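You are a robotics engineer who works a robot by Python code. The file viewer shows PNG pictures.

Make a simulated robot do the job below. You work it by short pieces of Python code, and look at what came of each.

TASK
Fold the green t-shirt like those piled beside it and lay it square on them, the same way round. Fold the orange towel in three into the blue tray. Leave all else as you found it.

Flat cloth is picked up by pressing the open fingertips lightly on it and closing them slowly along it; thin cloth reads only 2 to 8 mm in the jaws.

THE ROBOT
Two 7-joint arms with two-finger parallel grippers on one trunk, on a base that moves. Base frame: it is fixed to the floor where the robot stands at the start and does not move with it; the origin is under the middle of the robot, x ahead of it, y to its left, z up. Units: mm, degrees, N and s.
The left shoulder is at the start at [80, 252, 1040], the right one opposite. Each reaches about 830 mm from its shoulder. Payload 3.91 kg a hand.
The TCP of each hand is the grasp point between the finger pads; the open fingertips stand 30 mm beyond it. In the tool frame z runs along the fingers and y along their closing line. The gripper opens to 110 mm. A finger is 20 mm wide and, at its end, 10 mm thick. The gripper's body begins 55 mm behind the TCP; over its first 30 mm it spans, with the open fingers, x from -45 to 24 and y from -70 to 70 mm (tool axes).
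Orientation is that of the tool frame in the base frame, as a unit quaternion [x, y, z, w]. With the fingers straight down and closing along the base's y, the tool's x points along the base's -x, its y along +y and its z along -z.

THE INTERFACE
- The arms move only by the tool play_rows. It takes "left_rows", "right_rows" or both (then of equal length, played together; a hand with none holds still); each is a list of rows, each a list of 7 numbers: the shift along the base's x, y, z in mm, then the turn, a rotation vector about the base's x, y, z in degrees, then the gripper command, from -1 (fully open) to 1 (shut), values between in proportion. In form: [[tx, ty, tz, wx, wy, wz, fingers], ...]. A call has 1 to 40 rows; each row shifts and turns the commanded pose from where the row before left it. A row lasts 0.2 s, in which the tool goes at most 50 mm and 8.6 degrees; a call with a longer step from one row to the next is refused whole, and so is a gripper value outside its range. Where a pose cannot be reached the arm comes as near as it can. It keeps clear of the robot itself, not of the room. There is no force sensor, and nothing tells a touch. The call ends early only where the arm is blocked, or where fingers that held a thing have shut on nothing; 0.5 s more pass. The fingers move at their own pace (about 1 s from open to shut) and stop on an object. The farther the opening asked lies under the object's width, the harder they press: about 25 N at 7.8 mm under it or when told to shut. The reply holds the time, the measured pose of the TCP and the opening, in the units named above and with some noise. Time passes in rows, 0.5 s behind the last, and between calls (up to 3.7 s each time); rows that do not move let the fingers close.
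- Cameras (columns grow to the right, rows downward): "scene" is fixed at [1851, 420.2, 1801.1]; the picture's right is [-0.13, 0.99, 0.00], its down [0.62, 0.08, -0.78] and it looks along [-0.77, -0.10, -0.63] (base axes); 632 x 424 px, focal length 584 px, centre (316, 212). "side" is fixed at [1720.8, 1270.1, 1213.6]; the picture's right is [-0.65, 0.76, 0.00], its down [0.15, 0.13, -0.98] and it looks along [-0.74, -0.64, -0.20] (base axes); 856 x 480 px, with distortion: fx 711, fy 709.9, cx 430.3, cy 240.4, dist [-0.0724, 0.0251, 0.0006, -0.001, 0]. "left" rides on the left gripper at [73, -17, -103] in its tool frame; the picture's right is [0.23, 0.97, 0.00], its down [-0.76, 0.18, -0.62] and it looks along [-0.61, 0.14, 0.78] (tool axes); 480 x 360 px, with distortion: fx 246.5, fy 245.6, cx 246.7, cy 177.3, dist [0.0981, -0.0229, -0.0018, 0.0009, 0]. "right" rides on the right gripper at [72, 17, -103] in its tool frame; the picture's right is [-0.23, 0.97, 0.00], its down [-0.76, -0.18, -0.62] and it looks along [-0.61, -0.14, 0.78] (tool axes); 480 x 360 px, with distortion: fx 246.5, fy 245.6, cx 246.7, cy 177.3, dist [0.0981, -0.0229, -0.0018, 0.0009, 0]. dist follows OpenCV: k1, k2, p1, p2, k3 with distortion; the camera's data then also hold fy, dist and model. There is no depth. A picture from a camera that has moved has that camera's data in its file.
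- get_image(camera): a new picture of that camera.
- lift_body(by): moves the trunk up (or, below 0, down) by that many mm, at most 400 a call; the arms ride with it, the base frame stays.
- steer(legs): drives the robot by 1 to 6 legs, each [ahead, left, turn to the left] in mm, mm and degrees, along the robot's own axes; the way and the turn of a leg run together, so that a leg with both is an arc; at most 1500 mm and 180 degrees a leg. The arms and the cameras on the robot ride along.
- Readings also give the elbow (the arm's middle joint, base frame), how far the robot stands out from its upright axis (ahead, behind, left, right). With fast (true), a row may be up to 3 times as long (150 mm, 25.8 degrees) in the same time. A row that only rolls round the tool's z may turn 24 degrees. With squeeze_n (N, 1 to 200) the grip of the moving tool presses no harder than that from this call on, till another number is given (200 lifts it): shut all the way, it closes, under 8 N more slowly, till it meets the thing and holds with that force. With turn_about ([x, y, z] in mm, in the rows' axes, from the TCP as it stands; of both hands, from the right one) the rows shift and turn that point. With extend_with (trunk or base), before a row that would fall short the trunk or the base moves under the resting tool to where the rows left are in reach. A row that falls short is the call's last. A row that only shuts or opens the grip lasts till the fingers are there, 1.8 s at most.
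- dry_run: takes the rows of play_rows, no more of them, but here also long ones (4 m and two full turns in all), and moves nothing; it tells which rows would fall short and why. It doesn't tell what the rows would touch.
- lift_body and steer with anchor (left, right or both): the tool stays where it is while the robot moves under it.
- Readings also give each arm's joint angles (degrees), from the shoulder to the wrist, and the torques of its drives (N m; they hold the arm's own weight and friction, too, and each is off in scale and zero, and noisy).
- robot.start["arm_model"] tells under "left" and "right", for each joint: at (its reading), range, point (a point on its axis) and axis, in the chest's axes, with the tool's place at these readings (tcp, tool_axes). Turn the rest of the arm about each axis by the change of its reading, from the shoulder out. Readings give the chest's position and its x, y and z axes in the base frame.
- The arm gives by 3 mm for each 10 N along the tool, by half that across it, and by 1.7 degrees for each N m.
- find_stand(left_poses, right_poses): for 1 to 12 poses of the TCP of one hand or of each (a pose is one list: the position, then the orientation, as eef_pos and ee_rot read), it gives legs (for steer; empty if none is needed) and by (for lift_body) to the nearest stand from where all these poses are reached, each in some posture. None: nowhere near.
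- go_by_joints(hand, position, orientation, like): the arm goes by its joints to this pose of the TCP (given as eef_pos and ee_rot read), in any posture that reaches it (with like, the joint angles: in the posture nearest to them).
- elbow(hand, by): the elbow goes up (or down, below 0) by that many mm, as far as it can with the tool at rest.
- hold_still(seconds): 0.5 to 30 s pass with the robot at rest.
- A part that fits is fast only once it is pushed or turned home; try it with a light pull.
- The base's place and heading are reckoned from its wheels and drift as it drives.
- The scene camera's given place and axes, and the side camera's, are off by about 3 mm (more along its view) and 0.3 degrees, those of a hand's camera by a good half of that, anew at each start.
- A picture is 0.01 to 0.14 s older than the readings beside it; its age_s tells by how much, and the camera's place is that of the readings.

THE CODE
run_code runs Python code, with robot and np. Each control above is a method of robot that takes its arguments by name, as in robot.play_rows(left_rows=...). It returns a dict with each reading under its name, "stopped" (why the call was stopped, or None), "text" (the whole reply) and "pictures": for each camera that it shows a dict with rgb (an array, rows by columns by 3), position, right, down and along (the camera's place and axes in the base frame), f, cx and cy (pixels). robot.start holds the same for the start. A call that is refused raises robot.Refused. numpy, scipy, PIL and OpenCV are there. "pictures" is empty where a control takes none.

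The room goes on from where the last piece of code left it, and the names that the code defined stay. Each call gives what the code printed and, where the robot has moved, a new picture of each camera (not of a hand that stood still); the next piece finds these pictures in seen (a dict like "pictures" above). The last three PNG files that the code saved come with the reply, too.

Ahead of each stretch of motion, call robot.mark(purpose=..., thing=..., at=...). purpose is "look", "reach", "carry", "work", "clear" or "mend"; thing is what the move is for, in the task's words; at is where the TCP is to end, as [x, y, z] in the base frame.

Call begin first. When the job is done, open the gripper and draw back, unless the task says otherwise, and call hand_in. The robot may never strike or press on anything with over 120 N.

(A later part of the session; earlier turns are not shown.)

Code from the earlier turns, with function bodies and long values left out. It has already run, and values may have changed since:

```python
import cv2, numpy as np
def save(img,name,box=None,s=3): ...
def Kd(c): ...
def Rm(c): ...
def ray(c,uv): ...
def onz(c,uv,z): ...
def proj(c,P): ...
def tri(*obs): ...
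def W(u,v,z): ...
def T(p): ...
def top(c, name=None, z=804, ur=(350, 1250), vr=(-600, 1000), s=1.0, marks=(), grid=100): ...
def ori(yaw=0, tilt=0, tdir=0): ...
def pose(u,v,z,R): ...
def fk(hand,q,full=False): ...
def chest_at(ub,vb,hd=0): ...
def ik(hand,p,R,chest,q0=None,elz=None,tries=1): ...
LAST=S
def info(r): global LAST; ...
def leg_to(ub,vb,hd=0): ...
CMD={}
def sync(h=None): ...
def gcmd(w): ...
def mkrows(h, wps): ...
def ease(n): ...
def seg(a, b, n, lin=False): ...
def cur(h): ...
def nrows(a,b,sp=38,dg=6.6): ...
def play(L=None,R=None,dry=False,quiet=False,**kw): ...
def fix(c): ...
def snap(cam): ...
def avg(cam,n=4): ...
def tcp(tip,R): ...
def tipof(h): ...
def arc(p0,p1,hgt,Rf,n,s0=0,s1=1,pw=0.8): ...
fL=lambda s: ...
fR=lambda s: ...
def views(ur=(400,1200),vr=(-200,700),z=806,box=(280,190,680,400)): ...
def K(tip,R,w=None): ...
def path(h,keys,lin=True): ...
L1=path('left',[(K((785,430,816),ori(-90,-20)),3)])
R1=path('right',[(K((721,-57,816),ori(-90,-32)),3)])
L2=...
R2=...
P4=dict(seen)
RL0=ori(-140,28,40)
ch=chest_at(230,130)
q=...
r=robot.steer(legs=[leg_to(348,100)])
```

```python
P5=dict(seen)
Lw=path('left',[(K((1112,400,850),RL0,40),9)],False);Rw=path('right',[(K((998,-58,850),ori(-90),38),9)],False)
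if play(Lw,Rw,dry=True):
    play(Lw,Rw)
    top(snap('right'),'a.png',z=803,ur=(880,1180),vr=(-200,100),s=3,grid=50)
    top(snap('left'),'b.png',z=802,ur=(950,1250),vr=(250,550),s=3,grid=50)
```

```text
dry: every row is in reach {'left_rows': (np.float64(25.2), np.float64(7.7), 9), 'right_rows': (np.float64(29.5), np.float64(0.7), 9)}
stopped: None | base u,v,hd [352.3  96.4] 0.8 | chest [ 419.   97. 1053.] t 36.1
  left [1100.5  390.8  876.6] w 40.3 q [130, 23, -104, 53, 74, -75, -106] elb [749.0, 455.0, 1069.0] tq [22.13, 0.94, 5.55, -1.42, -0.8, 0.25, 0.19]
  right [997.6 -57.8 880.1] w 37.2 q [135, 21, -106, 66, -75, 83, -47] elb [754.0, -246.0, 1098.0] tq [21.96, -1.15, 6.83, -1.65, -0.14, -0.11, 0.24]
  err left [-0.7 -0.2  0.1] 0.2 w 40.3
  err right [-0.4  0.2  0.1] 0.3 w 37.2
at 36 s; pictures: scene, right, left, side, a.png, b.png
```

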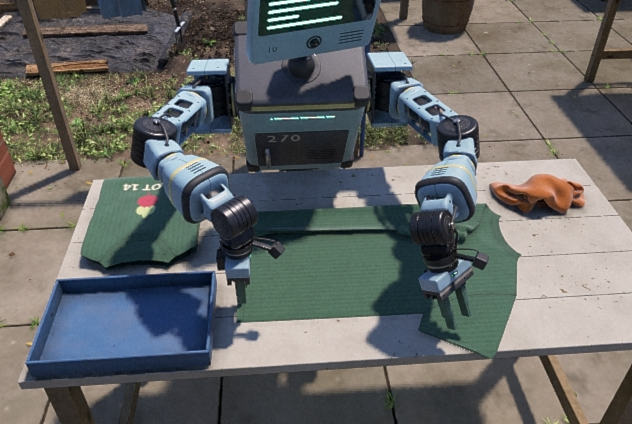

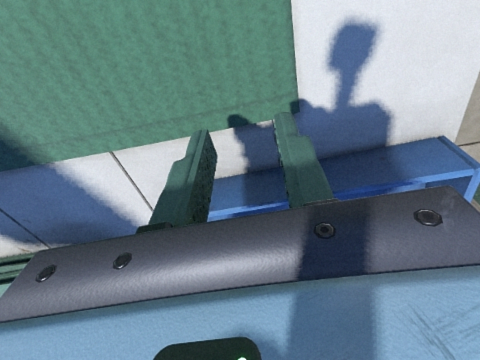

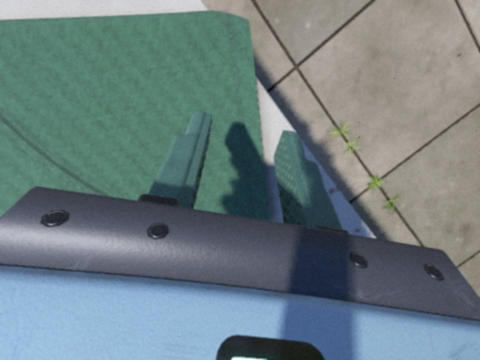

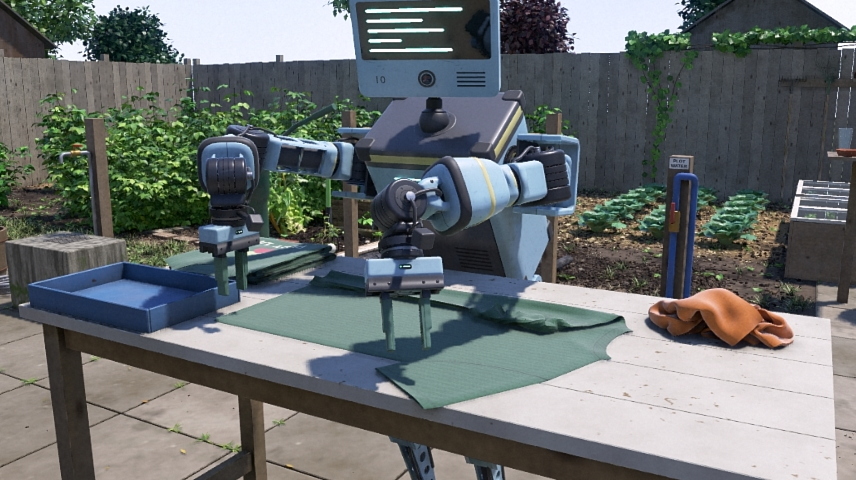

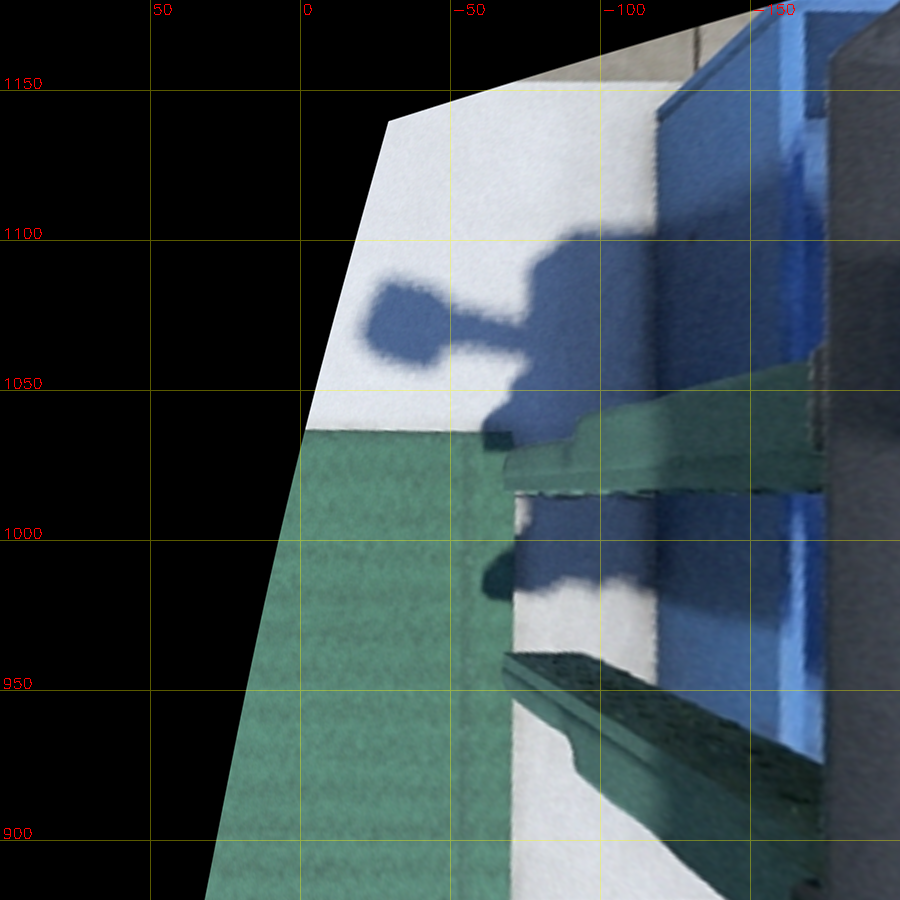

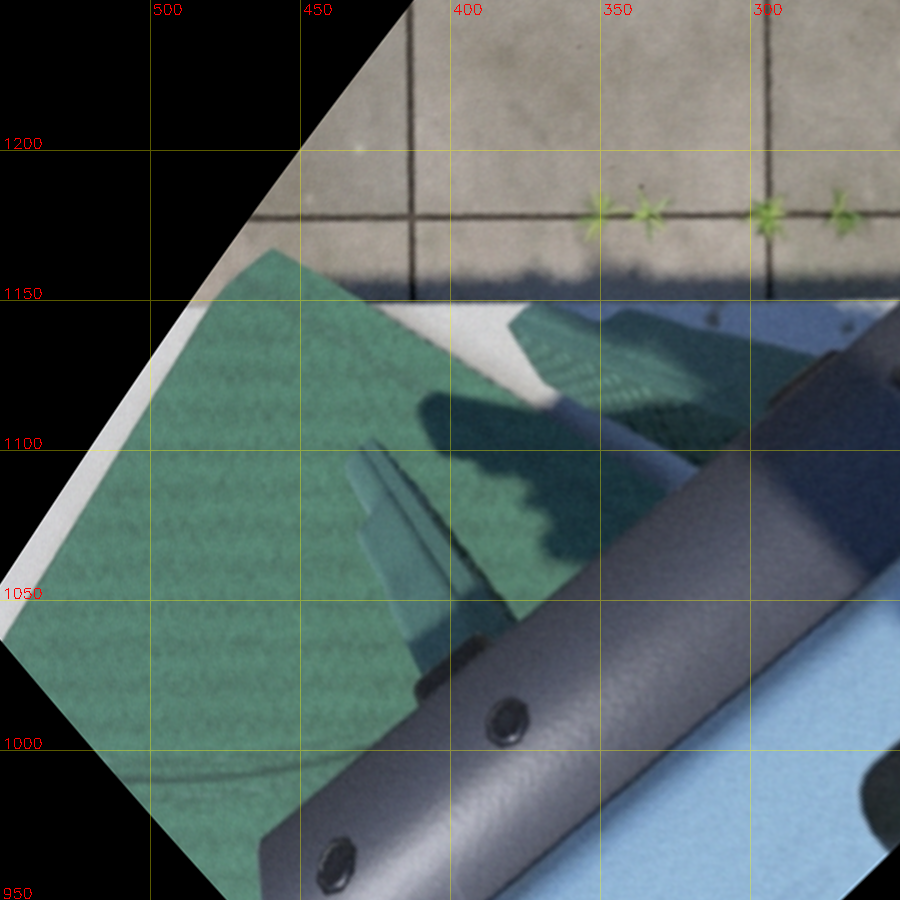

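```python
Lw=path('left',[(K((1117,415,820),RL0,40),3),(K((1117,415,802.5),RL0,40),3)]);Rw=path('right',[(K((1008,-55,820),ori(-90),37),3),(K((1008,-55,800),ori(-90),37),3)])
if play(Lw,Rw,dry=True):
    play(Lw,Rw)
```

```text
dry: every row is in reach {'left_rows': (np.float64(11.3), np.float64(0.0), 6), 'right_rows': (np.float64(10.6), np.float64(0.0), 6)}
stopped: None | base u,v,hd [352.3  96.4] 0.8 | chest [ 418.   97. 1053.] t 37.7
  left [1105.9  405.7  828.9] w 40.3 q [125, 23, -104, 50, 72, -70, -107] elb [751.0, 454.0, 1042.0] tq [21.45, 0.47, 5.31, -1.45, -0.7, 0.2, 0.19]
  right [1007.5  -54.6  832.4] w 37.2 q [130, 19, -107, 62, -78, 80, -48] elb [761.0, -234.0, 1070.0] tq [20.9, -1.73, 5.94, -1.5, -0.06, -0.07, 0.11]
  err left [-0.3 -0.3 -0.1] 0.2 w 40.3
  err right [-0.5  0.4  2.4] 0.3 w 37.2
at 38 s; pictures: scene, right, left, side
```

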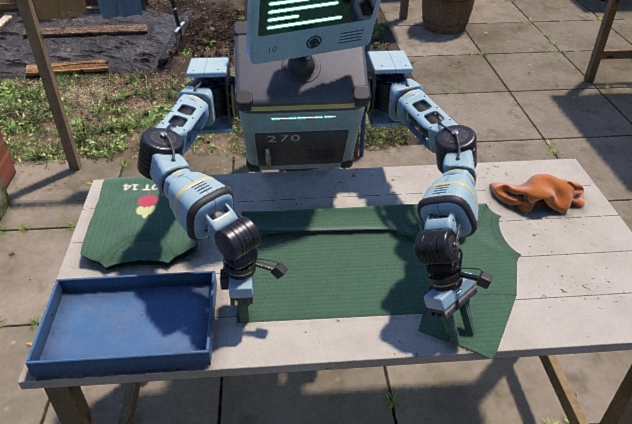

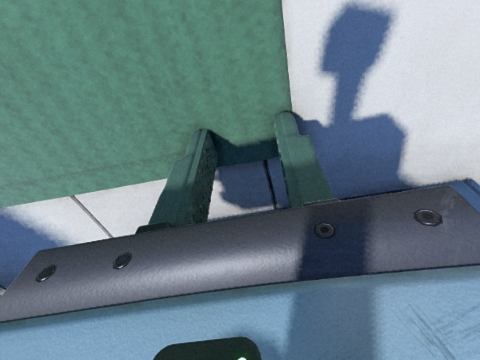

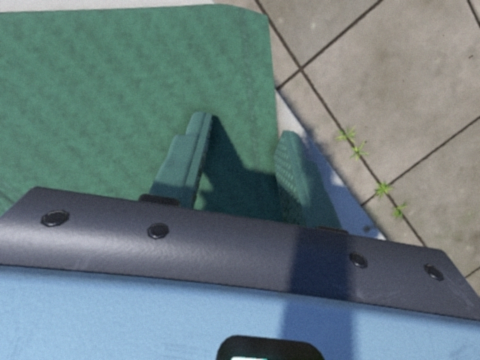

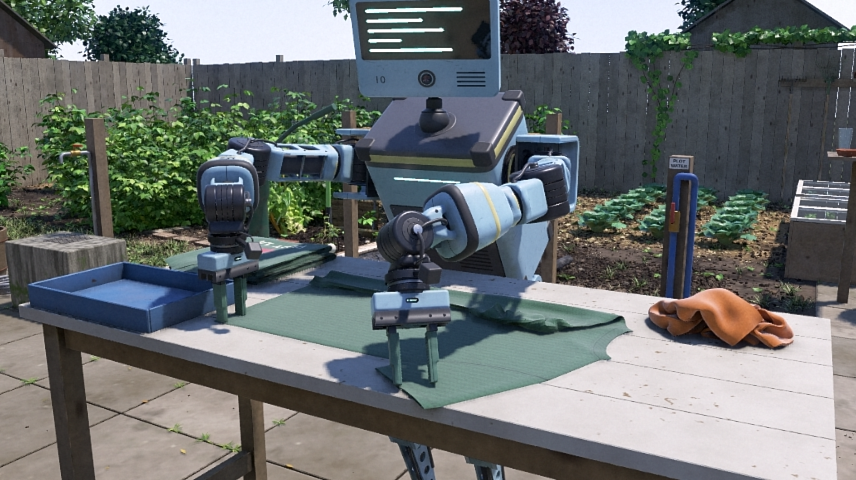

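```python
robot.mark(purpose='work',thing='green t-shirt',at=W(1100,415,826).tolist())
r=play(L=path('left',[(K((1115,417,799.5),RL0,40),2)]),quiet=True)
ez=r['left_eef_pos'][2]-CMD['left'][0][2]
zl=799.5 if ez>0.9 else 798
cdir=np.array([0.643,-0.766,0])
Lw=path('left',[(K(np.array([1115,417,zl])-17*cdir,RL0,0),7)]);Rw=path('right',[(K((993,-55,801),ori(-90),0),7)])
play(Lw+[Lw[-1]]*2,Rw+[Rw[-1]]*2)
```

```text
err left [-0.3 -0.1  2.6] 0.3 w 40.3
stopped: None | base u,v,hd [352.3  96.3] 0.8 | chest [ 419.   97. 1053.] t 40.3
  left [1093.6  420.3  828.5] w 6.2 q [126, 27, -106, 56, 73, -70, -105] elb [742.0, 476.0, 1049.0] tq [19.37, 1.44, 4.88, -1.72, -0.47, -0.03, 0.1]
  right [992.5 -55.1 832.3] w 5.9 q [132, 22, -109, 68, -77, 78, -45] elb [757.0, -247.0, 1078.0] tq [21.04, -0.61, 5.77, -0.92, 0.08, 0.1, 0.21]
  err left [ 0.3 -0.7  2.5] 0.4 w 6.2
  err right [-0.5 -0.1  1.3] 0.3 w 5.9
at 40 s; pictures: scene, right, left, side
```

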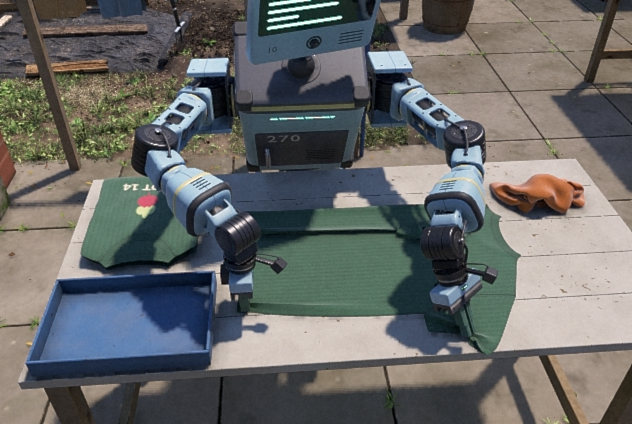

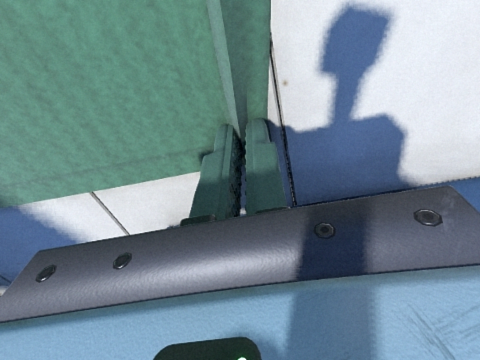

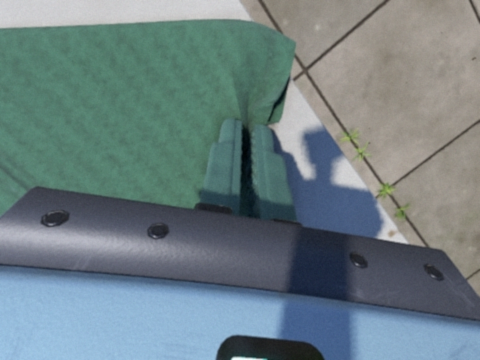

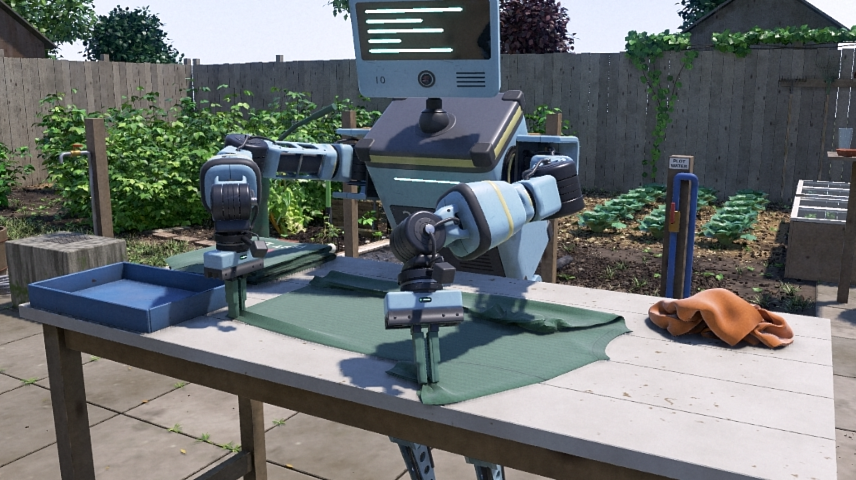

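```python
l0,r0=tipof('left'),tipof('right');l0[2]=802;r0[2]=802
l1=(752,424,826);r1=(850,-56,818)
fL=lambda s:ori(-140+90*s,28+17*s,40-5*s);fR=lambda s:ori(-90,50*s)
Lw=arc(l0,l1,140,fL,22);Rw=arc(r0,r1,48,fR,22)
print(Lw[12][0],Rw[12][0])
if play(Lw[:13],Rw[:13],dry=True):
    robot.mark(purpose='work',thing='green t-shirt',at=W(*Lw[-1][0]).tolist())
    play(Lw[:13],Rw[:13])
    r=robot.steer(legs=[leg_to(235,110)],anchor='both');info(r);sync()
    views()
```

```text
[870.71838591 415.14461654 975.97139544] [889.42025674 -55.6208834  884.47120248]
dry: every row is in reach {'left_rows': (np.float64(33.2), np.float64(4.2), 13), 'right_rows': (np.float64(12.2), np.float64(2.3), 13)}
stopped: None | base u,v,hd [352.3  96.3] 0.8 | chest [ 419.   97. 1053.] t 43.4
  left [871.  414.8 975.9] w 5.3 q [146, 57, -100, 124, 67, -98, -24] elb [625.0, 613.0, 1115.0] tq [12.77, -1.74, 6.93, -2.18, -0.82, -0.1, 0.06]
  right [889.2 -55.9 884.9] w 5.6 q [146, 38, -114, 120, -111, 69, -2] elb [701.0, -337.0, 1135.0] tq [16.86, -2.81, 7.04, -1.7, -0.57, -0.03, 0.2]
  err left [ 0.3 -0.3 -0.1] 0.4 w 5.3
  err right [-0.2 -0.2  0.4] 0.1 w 5.6
stopped: None | base u,v,hd [231.9 112. ] 0.0 | chest [ 300.  112. 1053.] t 46.9
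  left [869.  416.8 976.7] w 5.3 q [142, 44, -102, 98, 65, -90, -34] elb [566.0, 573.0, 1121.0] tq [16.4, -0.98, 7.5, -1.76, -0.95, 0.23, 0.18]
  right [887.2 -54.4 885.3] w 5.6 q [141, 31, -114, 93, -103, 61, -23] elb [605.0, -288.0, 1121.0] tq [19.98, -2.03, 7.31, -2.29, -0.36, -0.3, 0.29]
at 47 s; pictures: scene, right, left, side, a.png, b.png
```

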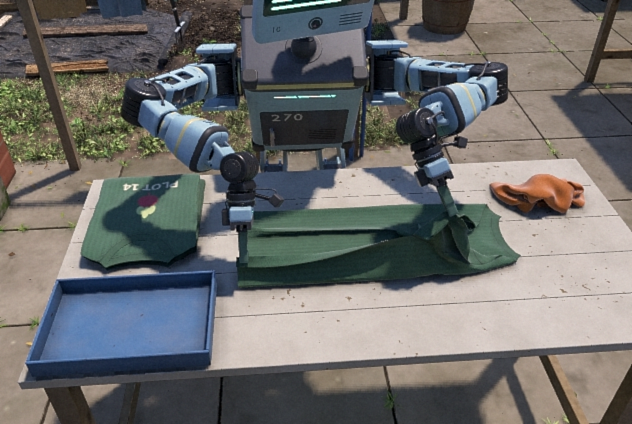

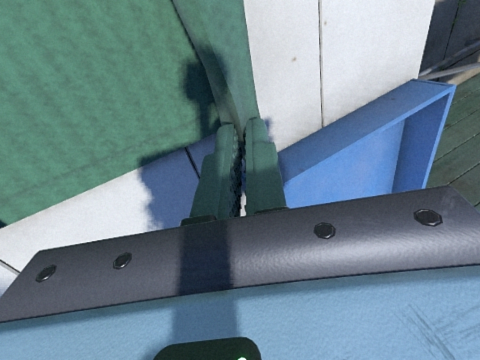

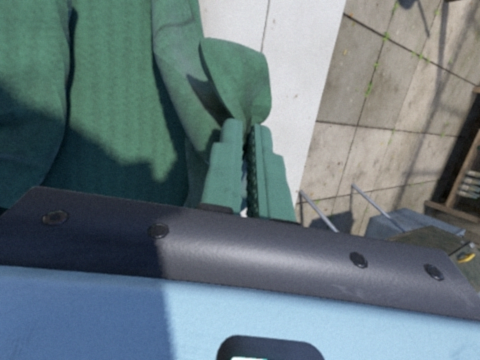

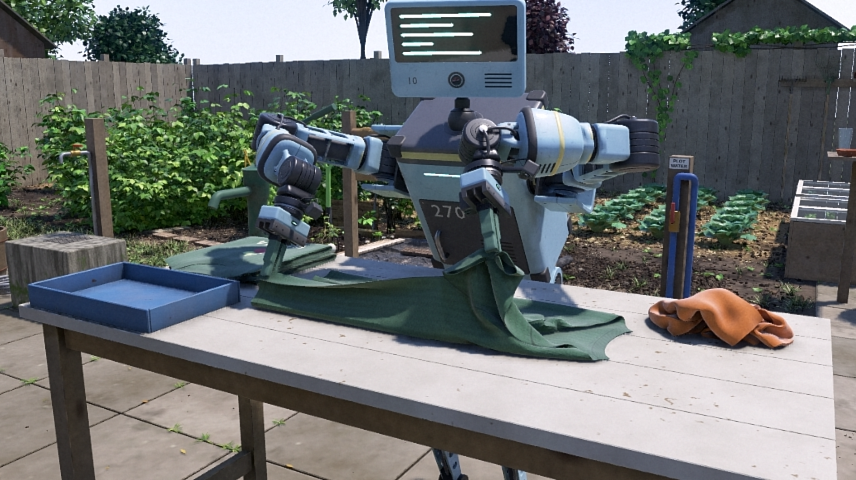

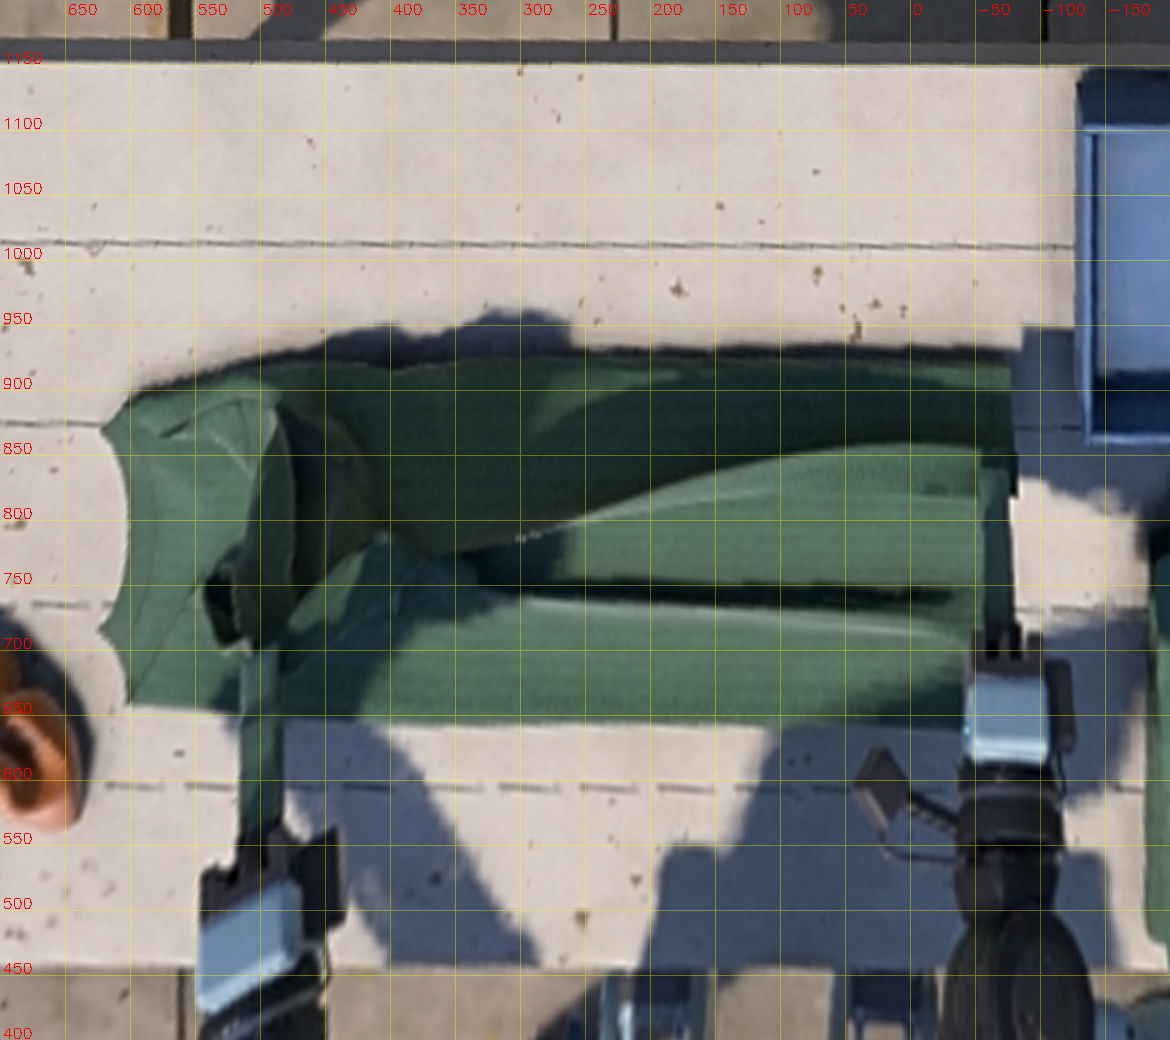

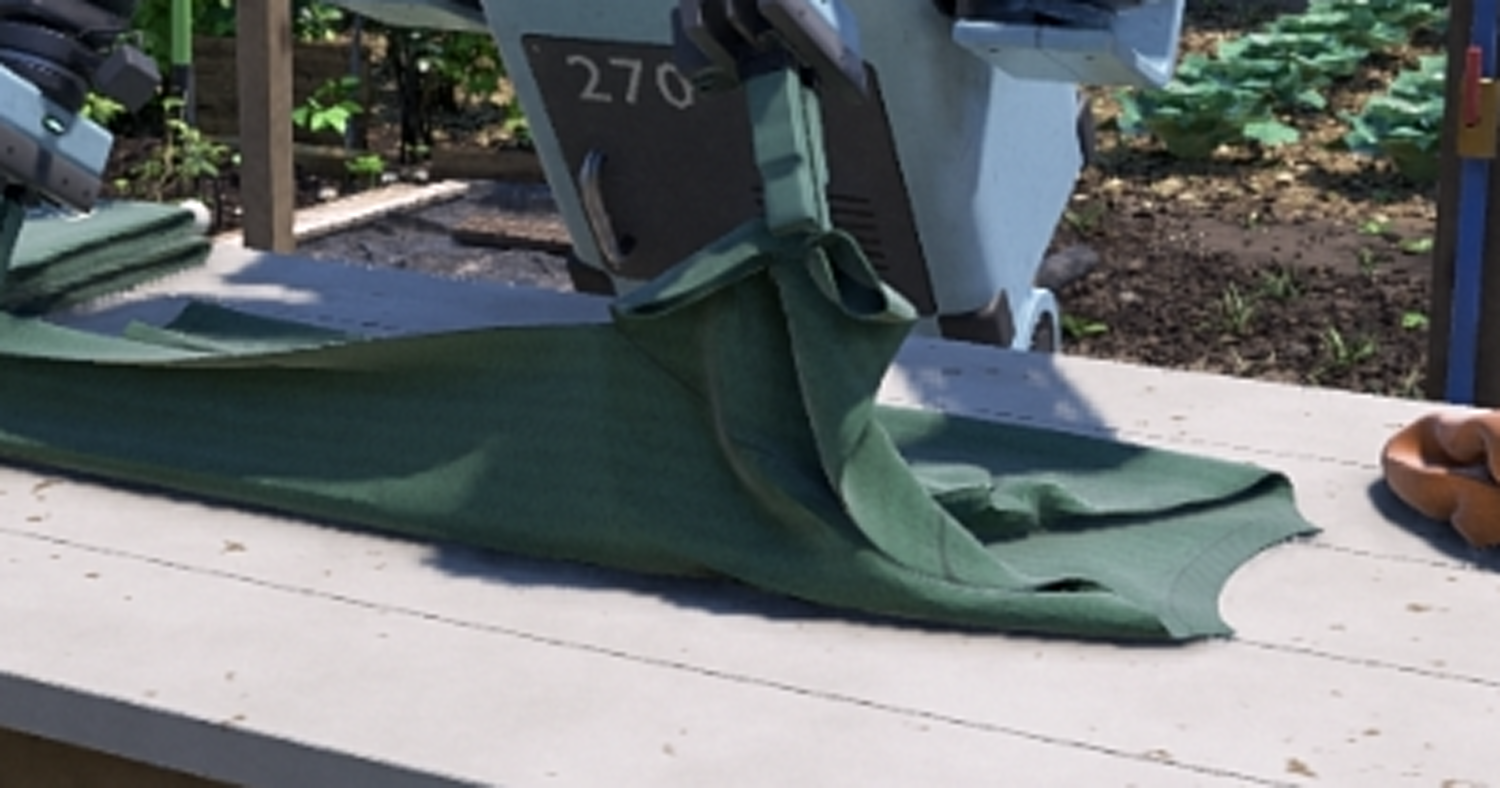

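```python
l1=(756,432,828);r1=(850,-56,818)
Lw=arc(l0,l1,140,fL,22);Rw=arc(r0,r1,48,fR,22)
if play(Lw[13:],Rw[13:],dry=True):
    robot.mark(purpose='work',thing='green t-shirt',at=W(*Lw[-1][0]).tolist())
    play(Lw[13:],Rw[13:]);views()
```

```text
dry: every row is in reach {'left_rows': (np.float64(30.2), np.float64(4.2), 9), 'right_rows': (np.float64(11.3), np.float64(2.3), 9)}
stopped: None | base u,v,hd [231.9 112. ] 0.0 | chest [ 300.  112. 1052.] t 49.6
  left [738.8 420.1 849.1] w 5.0 q [127, 57, -106, 132, 41, -96, 27] elb [525.0, 626.0, 1046.0] tq [12.15, 0.87, 6.33, 0.06, -0.94, -0.02, 0.11]
  right [827.3 -56.3 836.8] w 5.3 q [136, 37, -120, 117, -147, 66, 12] elb [592.0, -322.0, 1087.0] tq [18.31, -2.46, 6.8, -0.95, -0.87, 0.38, 0.19]
  err left [ 0.1  0.2 -0.1] 0.3 w 5.0
  err right [ 0.3 -0.3 -0.5] 0.2 w 5.3
at 50 s; pictures: scene, right, left, side, a.png, b.png
```

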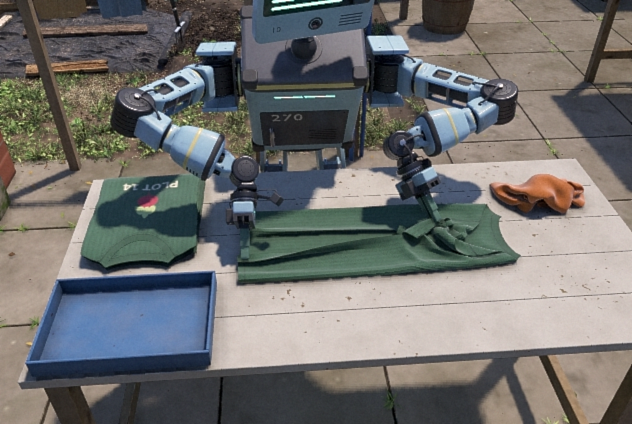

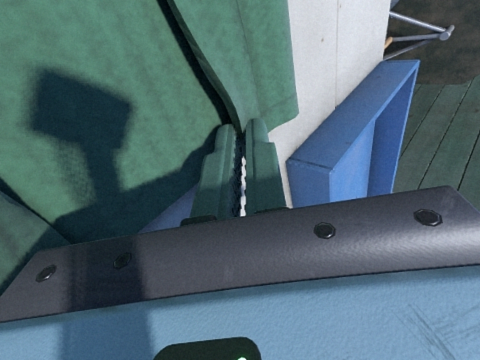

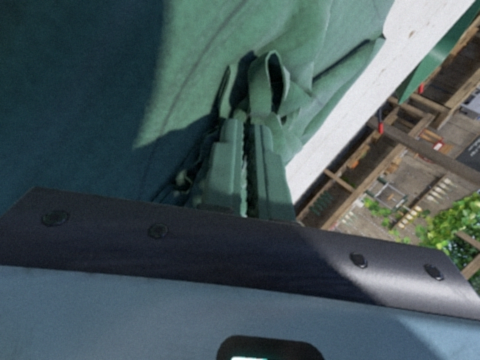

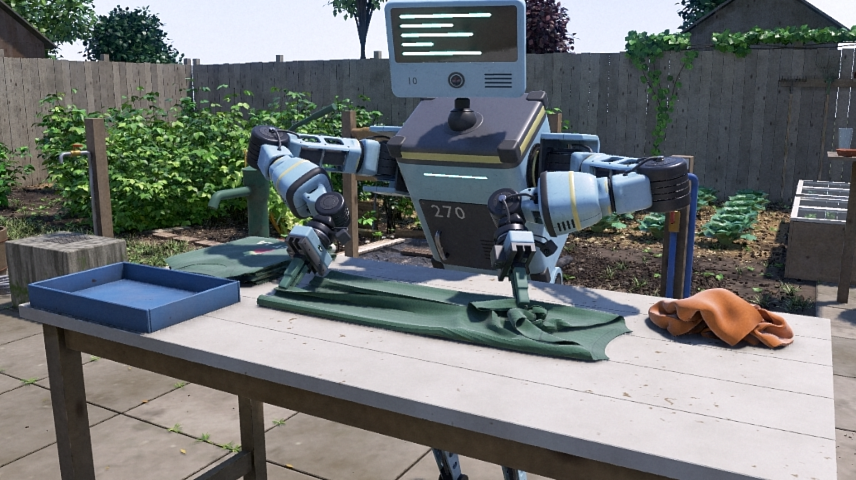

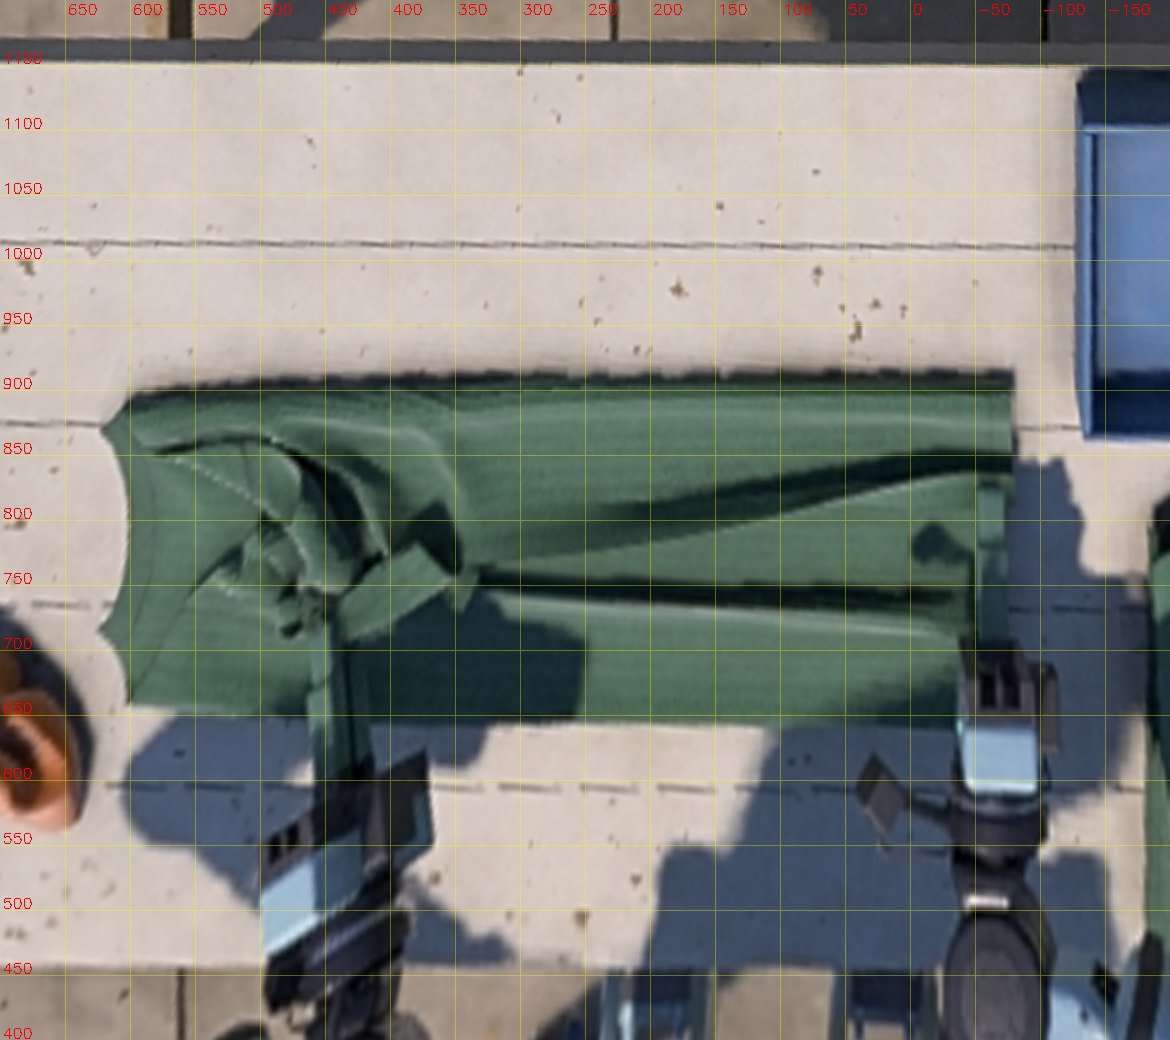

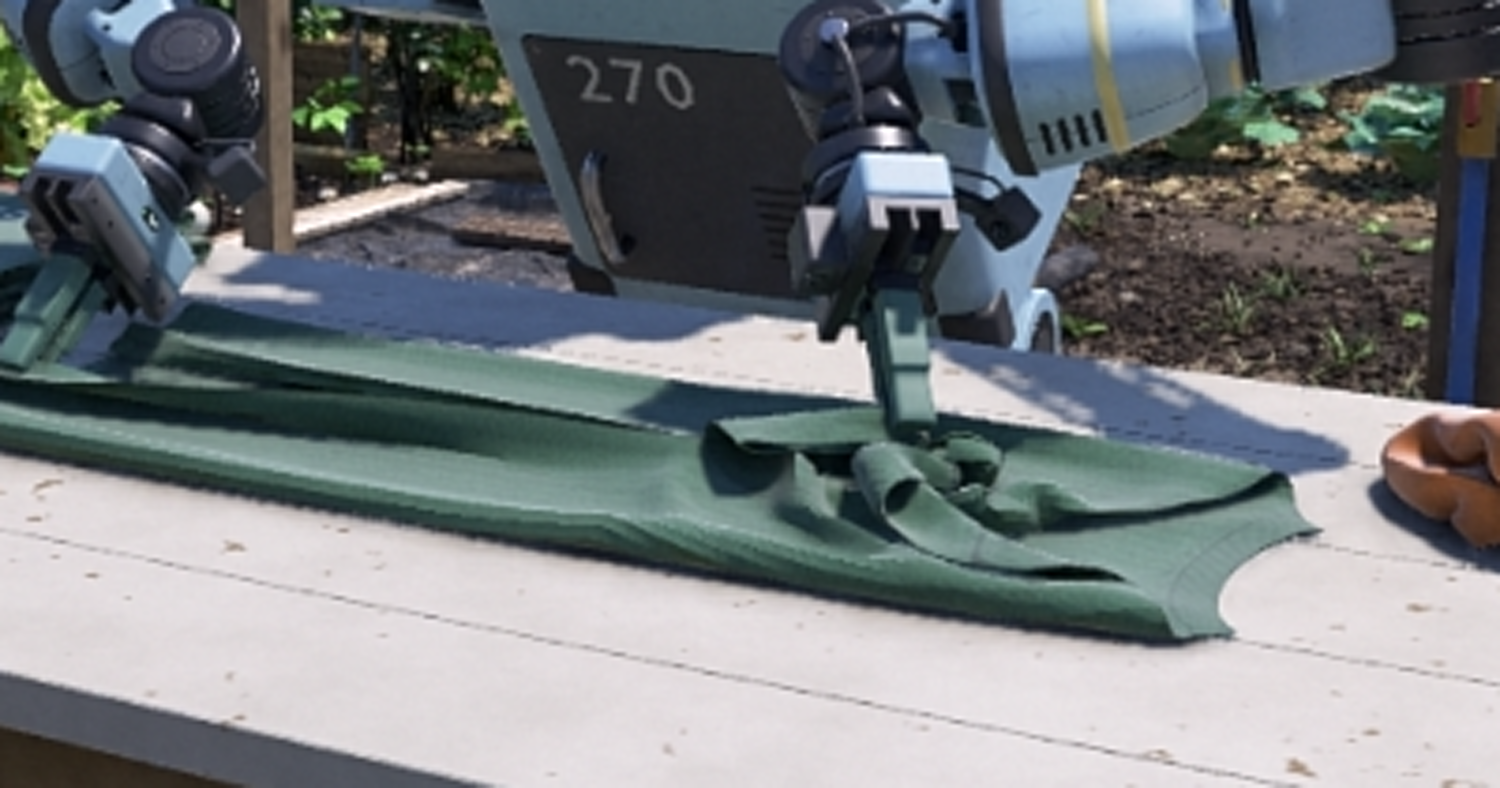

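```python
L1=path('left',[(K((733,428,826),ori(-55,38,30)),4)]);R1=path('right',[(K((847,-56,817),ori(-90,45)),4)])
if play(L1,R1,dry=True): play(L1,R1,quiet=True)
L2=path('left',[(K((728,426,829),ori(-55,30,30),26),2),(K((700,420,822),ori(-55,10,30)),4),(K((662,420,818),ori(-60,0,30)),4),(K((660,415,900),ori(-70,0,30)),3)])
R2=path('right',[(K((843,-56,821),ori(-90,36),24),2),(K((818,-56,816),ori(-90,12)),4),(K((778,-56,814),ori(-90,0)),4),(K((790,-56,900),ori(-90,0)),3)])
if play(L2,R2,dry=True):
    robot.mark(purpose='clear',thing='green t-shirt',at=W(*L2[-1][0]).tolist())
    play(L2,R2);views()
```

```text
dry: every row is in reach {'left_rows': (np.float64(5.4), np.float64(2.2), 4), 'right_rows': (np.float64(0.4), np.float64(1.3), 4)}
  err left [0.1 0.1 0.6] 0.3 w 5.0
  err right [0.9 0.1 0.4] 0.1 w 5.3
dry: every row is in reach {'left_rows': (np.float64(27.4), np.float64(5.0), 13), 'right_rows': (np.float64(28.9), np.float64(6.0), 13)}
stopped: None | base u,v,hd [231.8 112. ] 0.0 | chest [ 300.  112. 1053.] t 54.5
  left [659.9 415.  929.8] w 26.0 q [139, 67, -94, 124, 101, -96, -12] elb [471.0, 657.0, 1083.0] tq [11.39, -2.4, 7.11, -1.58, -0.25, 0.06, 0.2]
  right [789.7 -55.6 930.3] w 24.4 q [146, 32, -110, 92, -71, 83, -34] elb [593.0, -292.0, 1150.0] tq [18.9, -2.74, 6.99, -2.24, -0.17, -0.1, 0.16]
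  err left [-0.1  0.  -0.2] 0.5 w 26.0
  err right [-0.3  0.4  0.3] 0.1 w 24.4
at 54 s; pictures: scene, right, left, side, a.png, b.png
```

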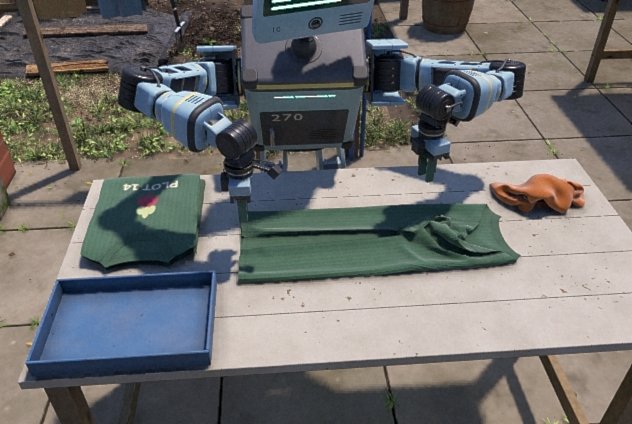

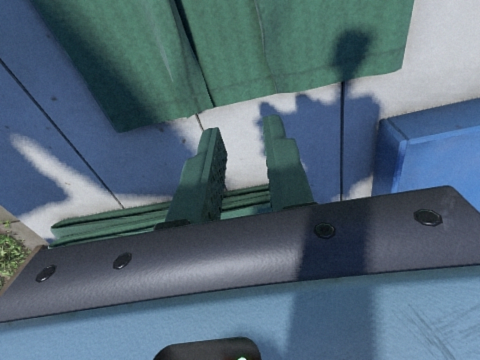

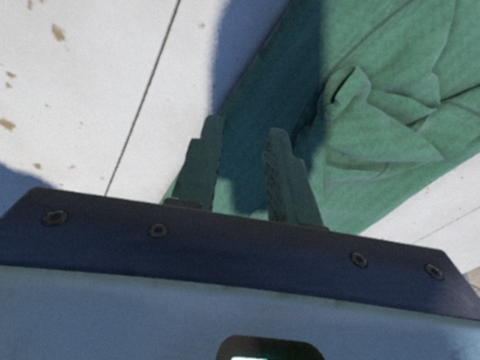

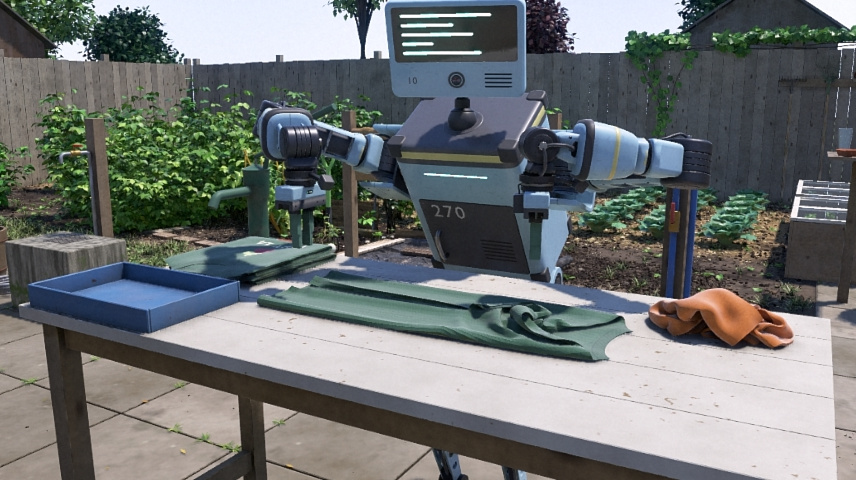

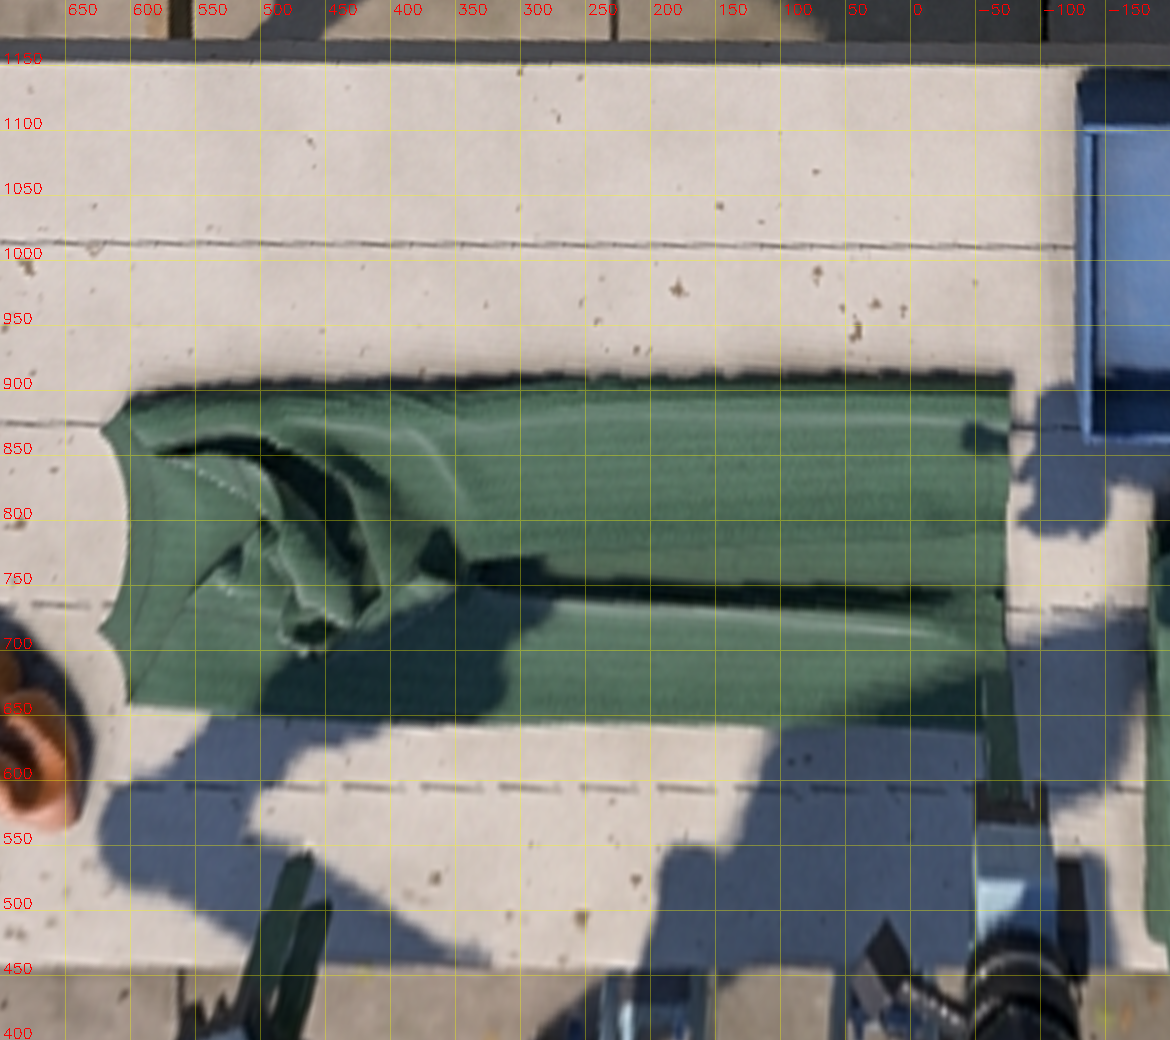

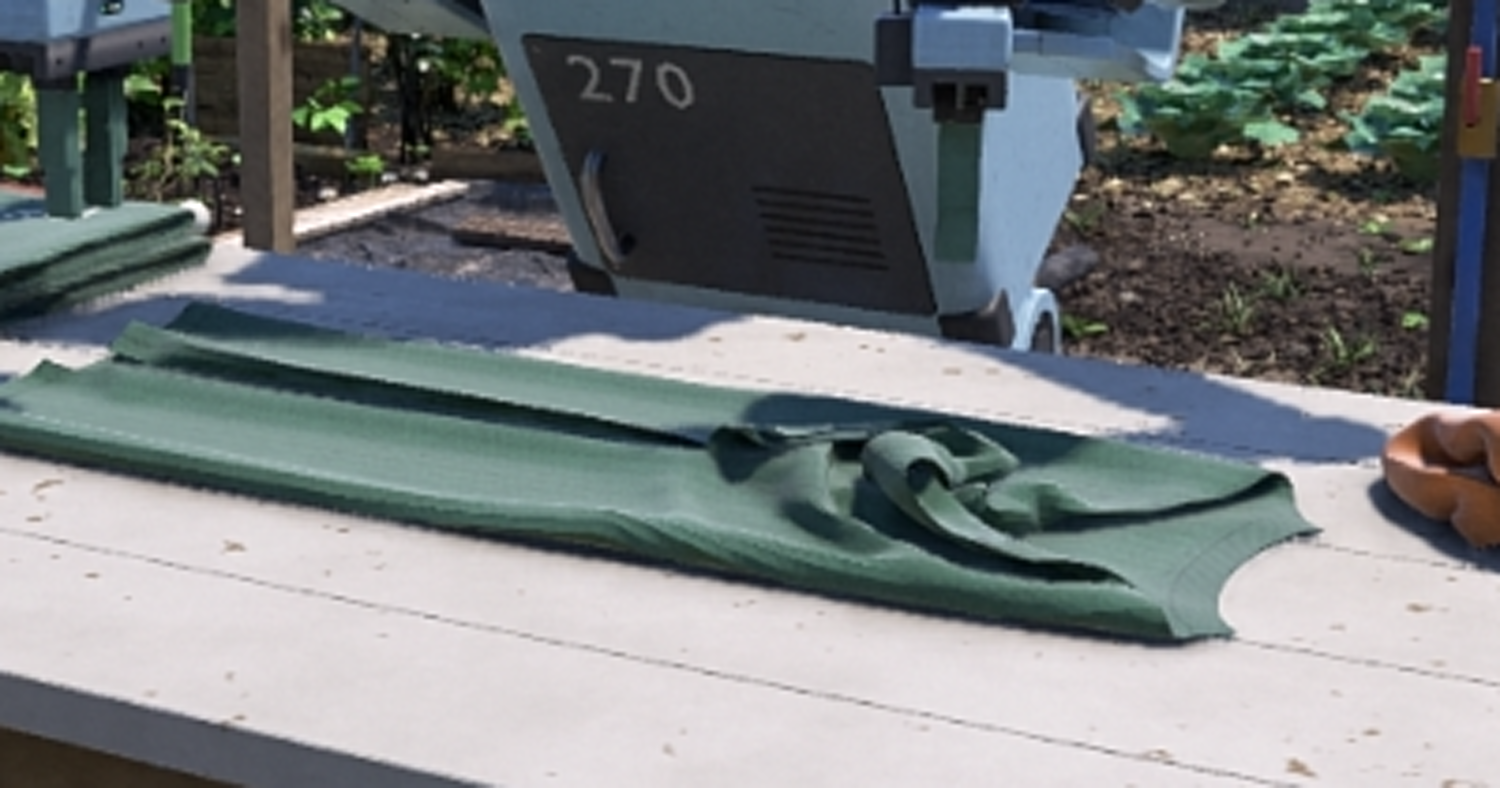

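```python
P6={k:avg(k,4) for k in ('scene','side','left')}
save(P6['scene']['rgb'],'a.png',(390,195,530,285),10)
save(P6['side']['rgb'],'b.png',(450,285,640,370),8)
save(cv2.convertScaleAbs(P6['left']['rgb'],alpha=1.6,beta=-30),'c.png',(260,0,480,240),5)
```

```text
at 54 s; pictures: a.png, b.png, c.png
```

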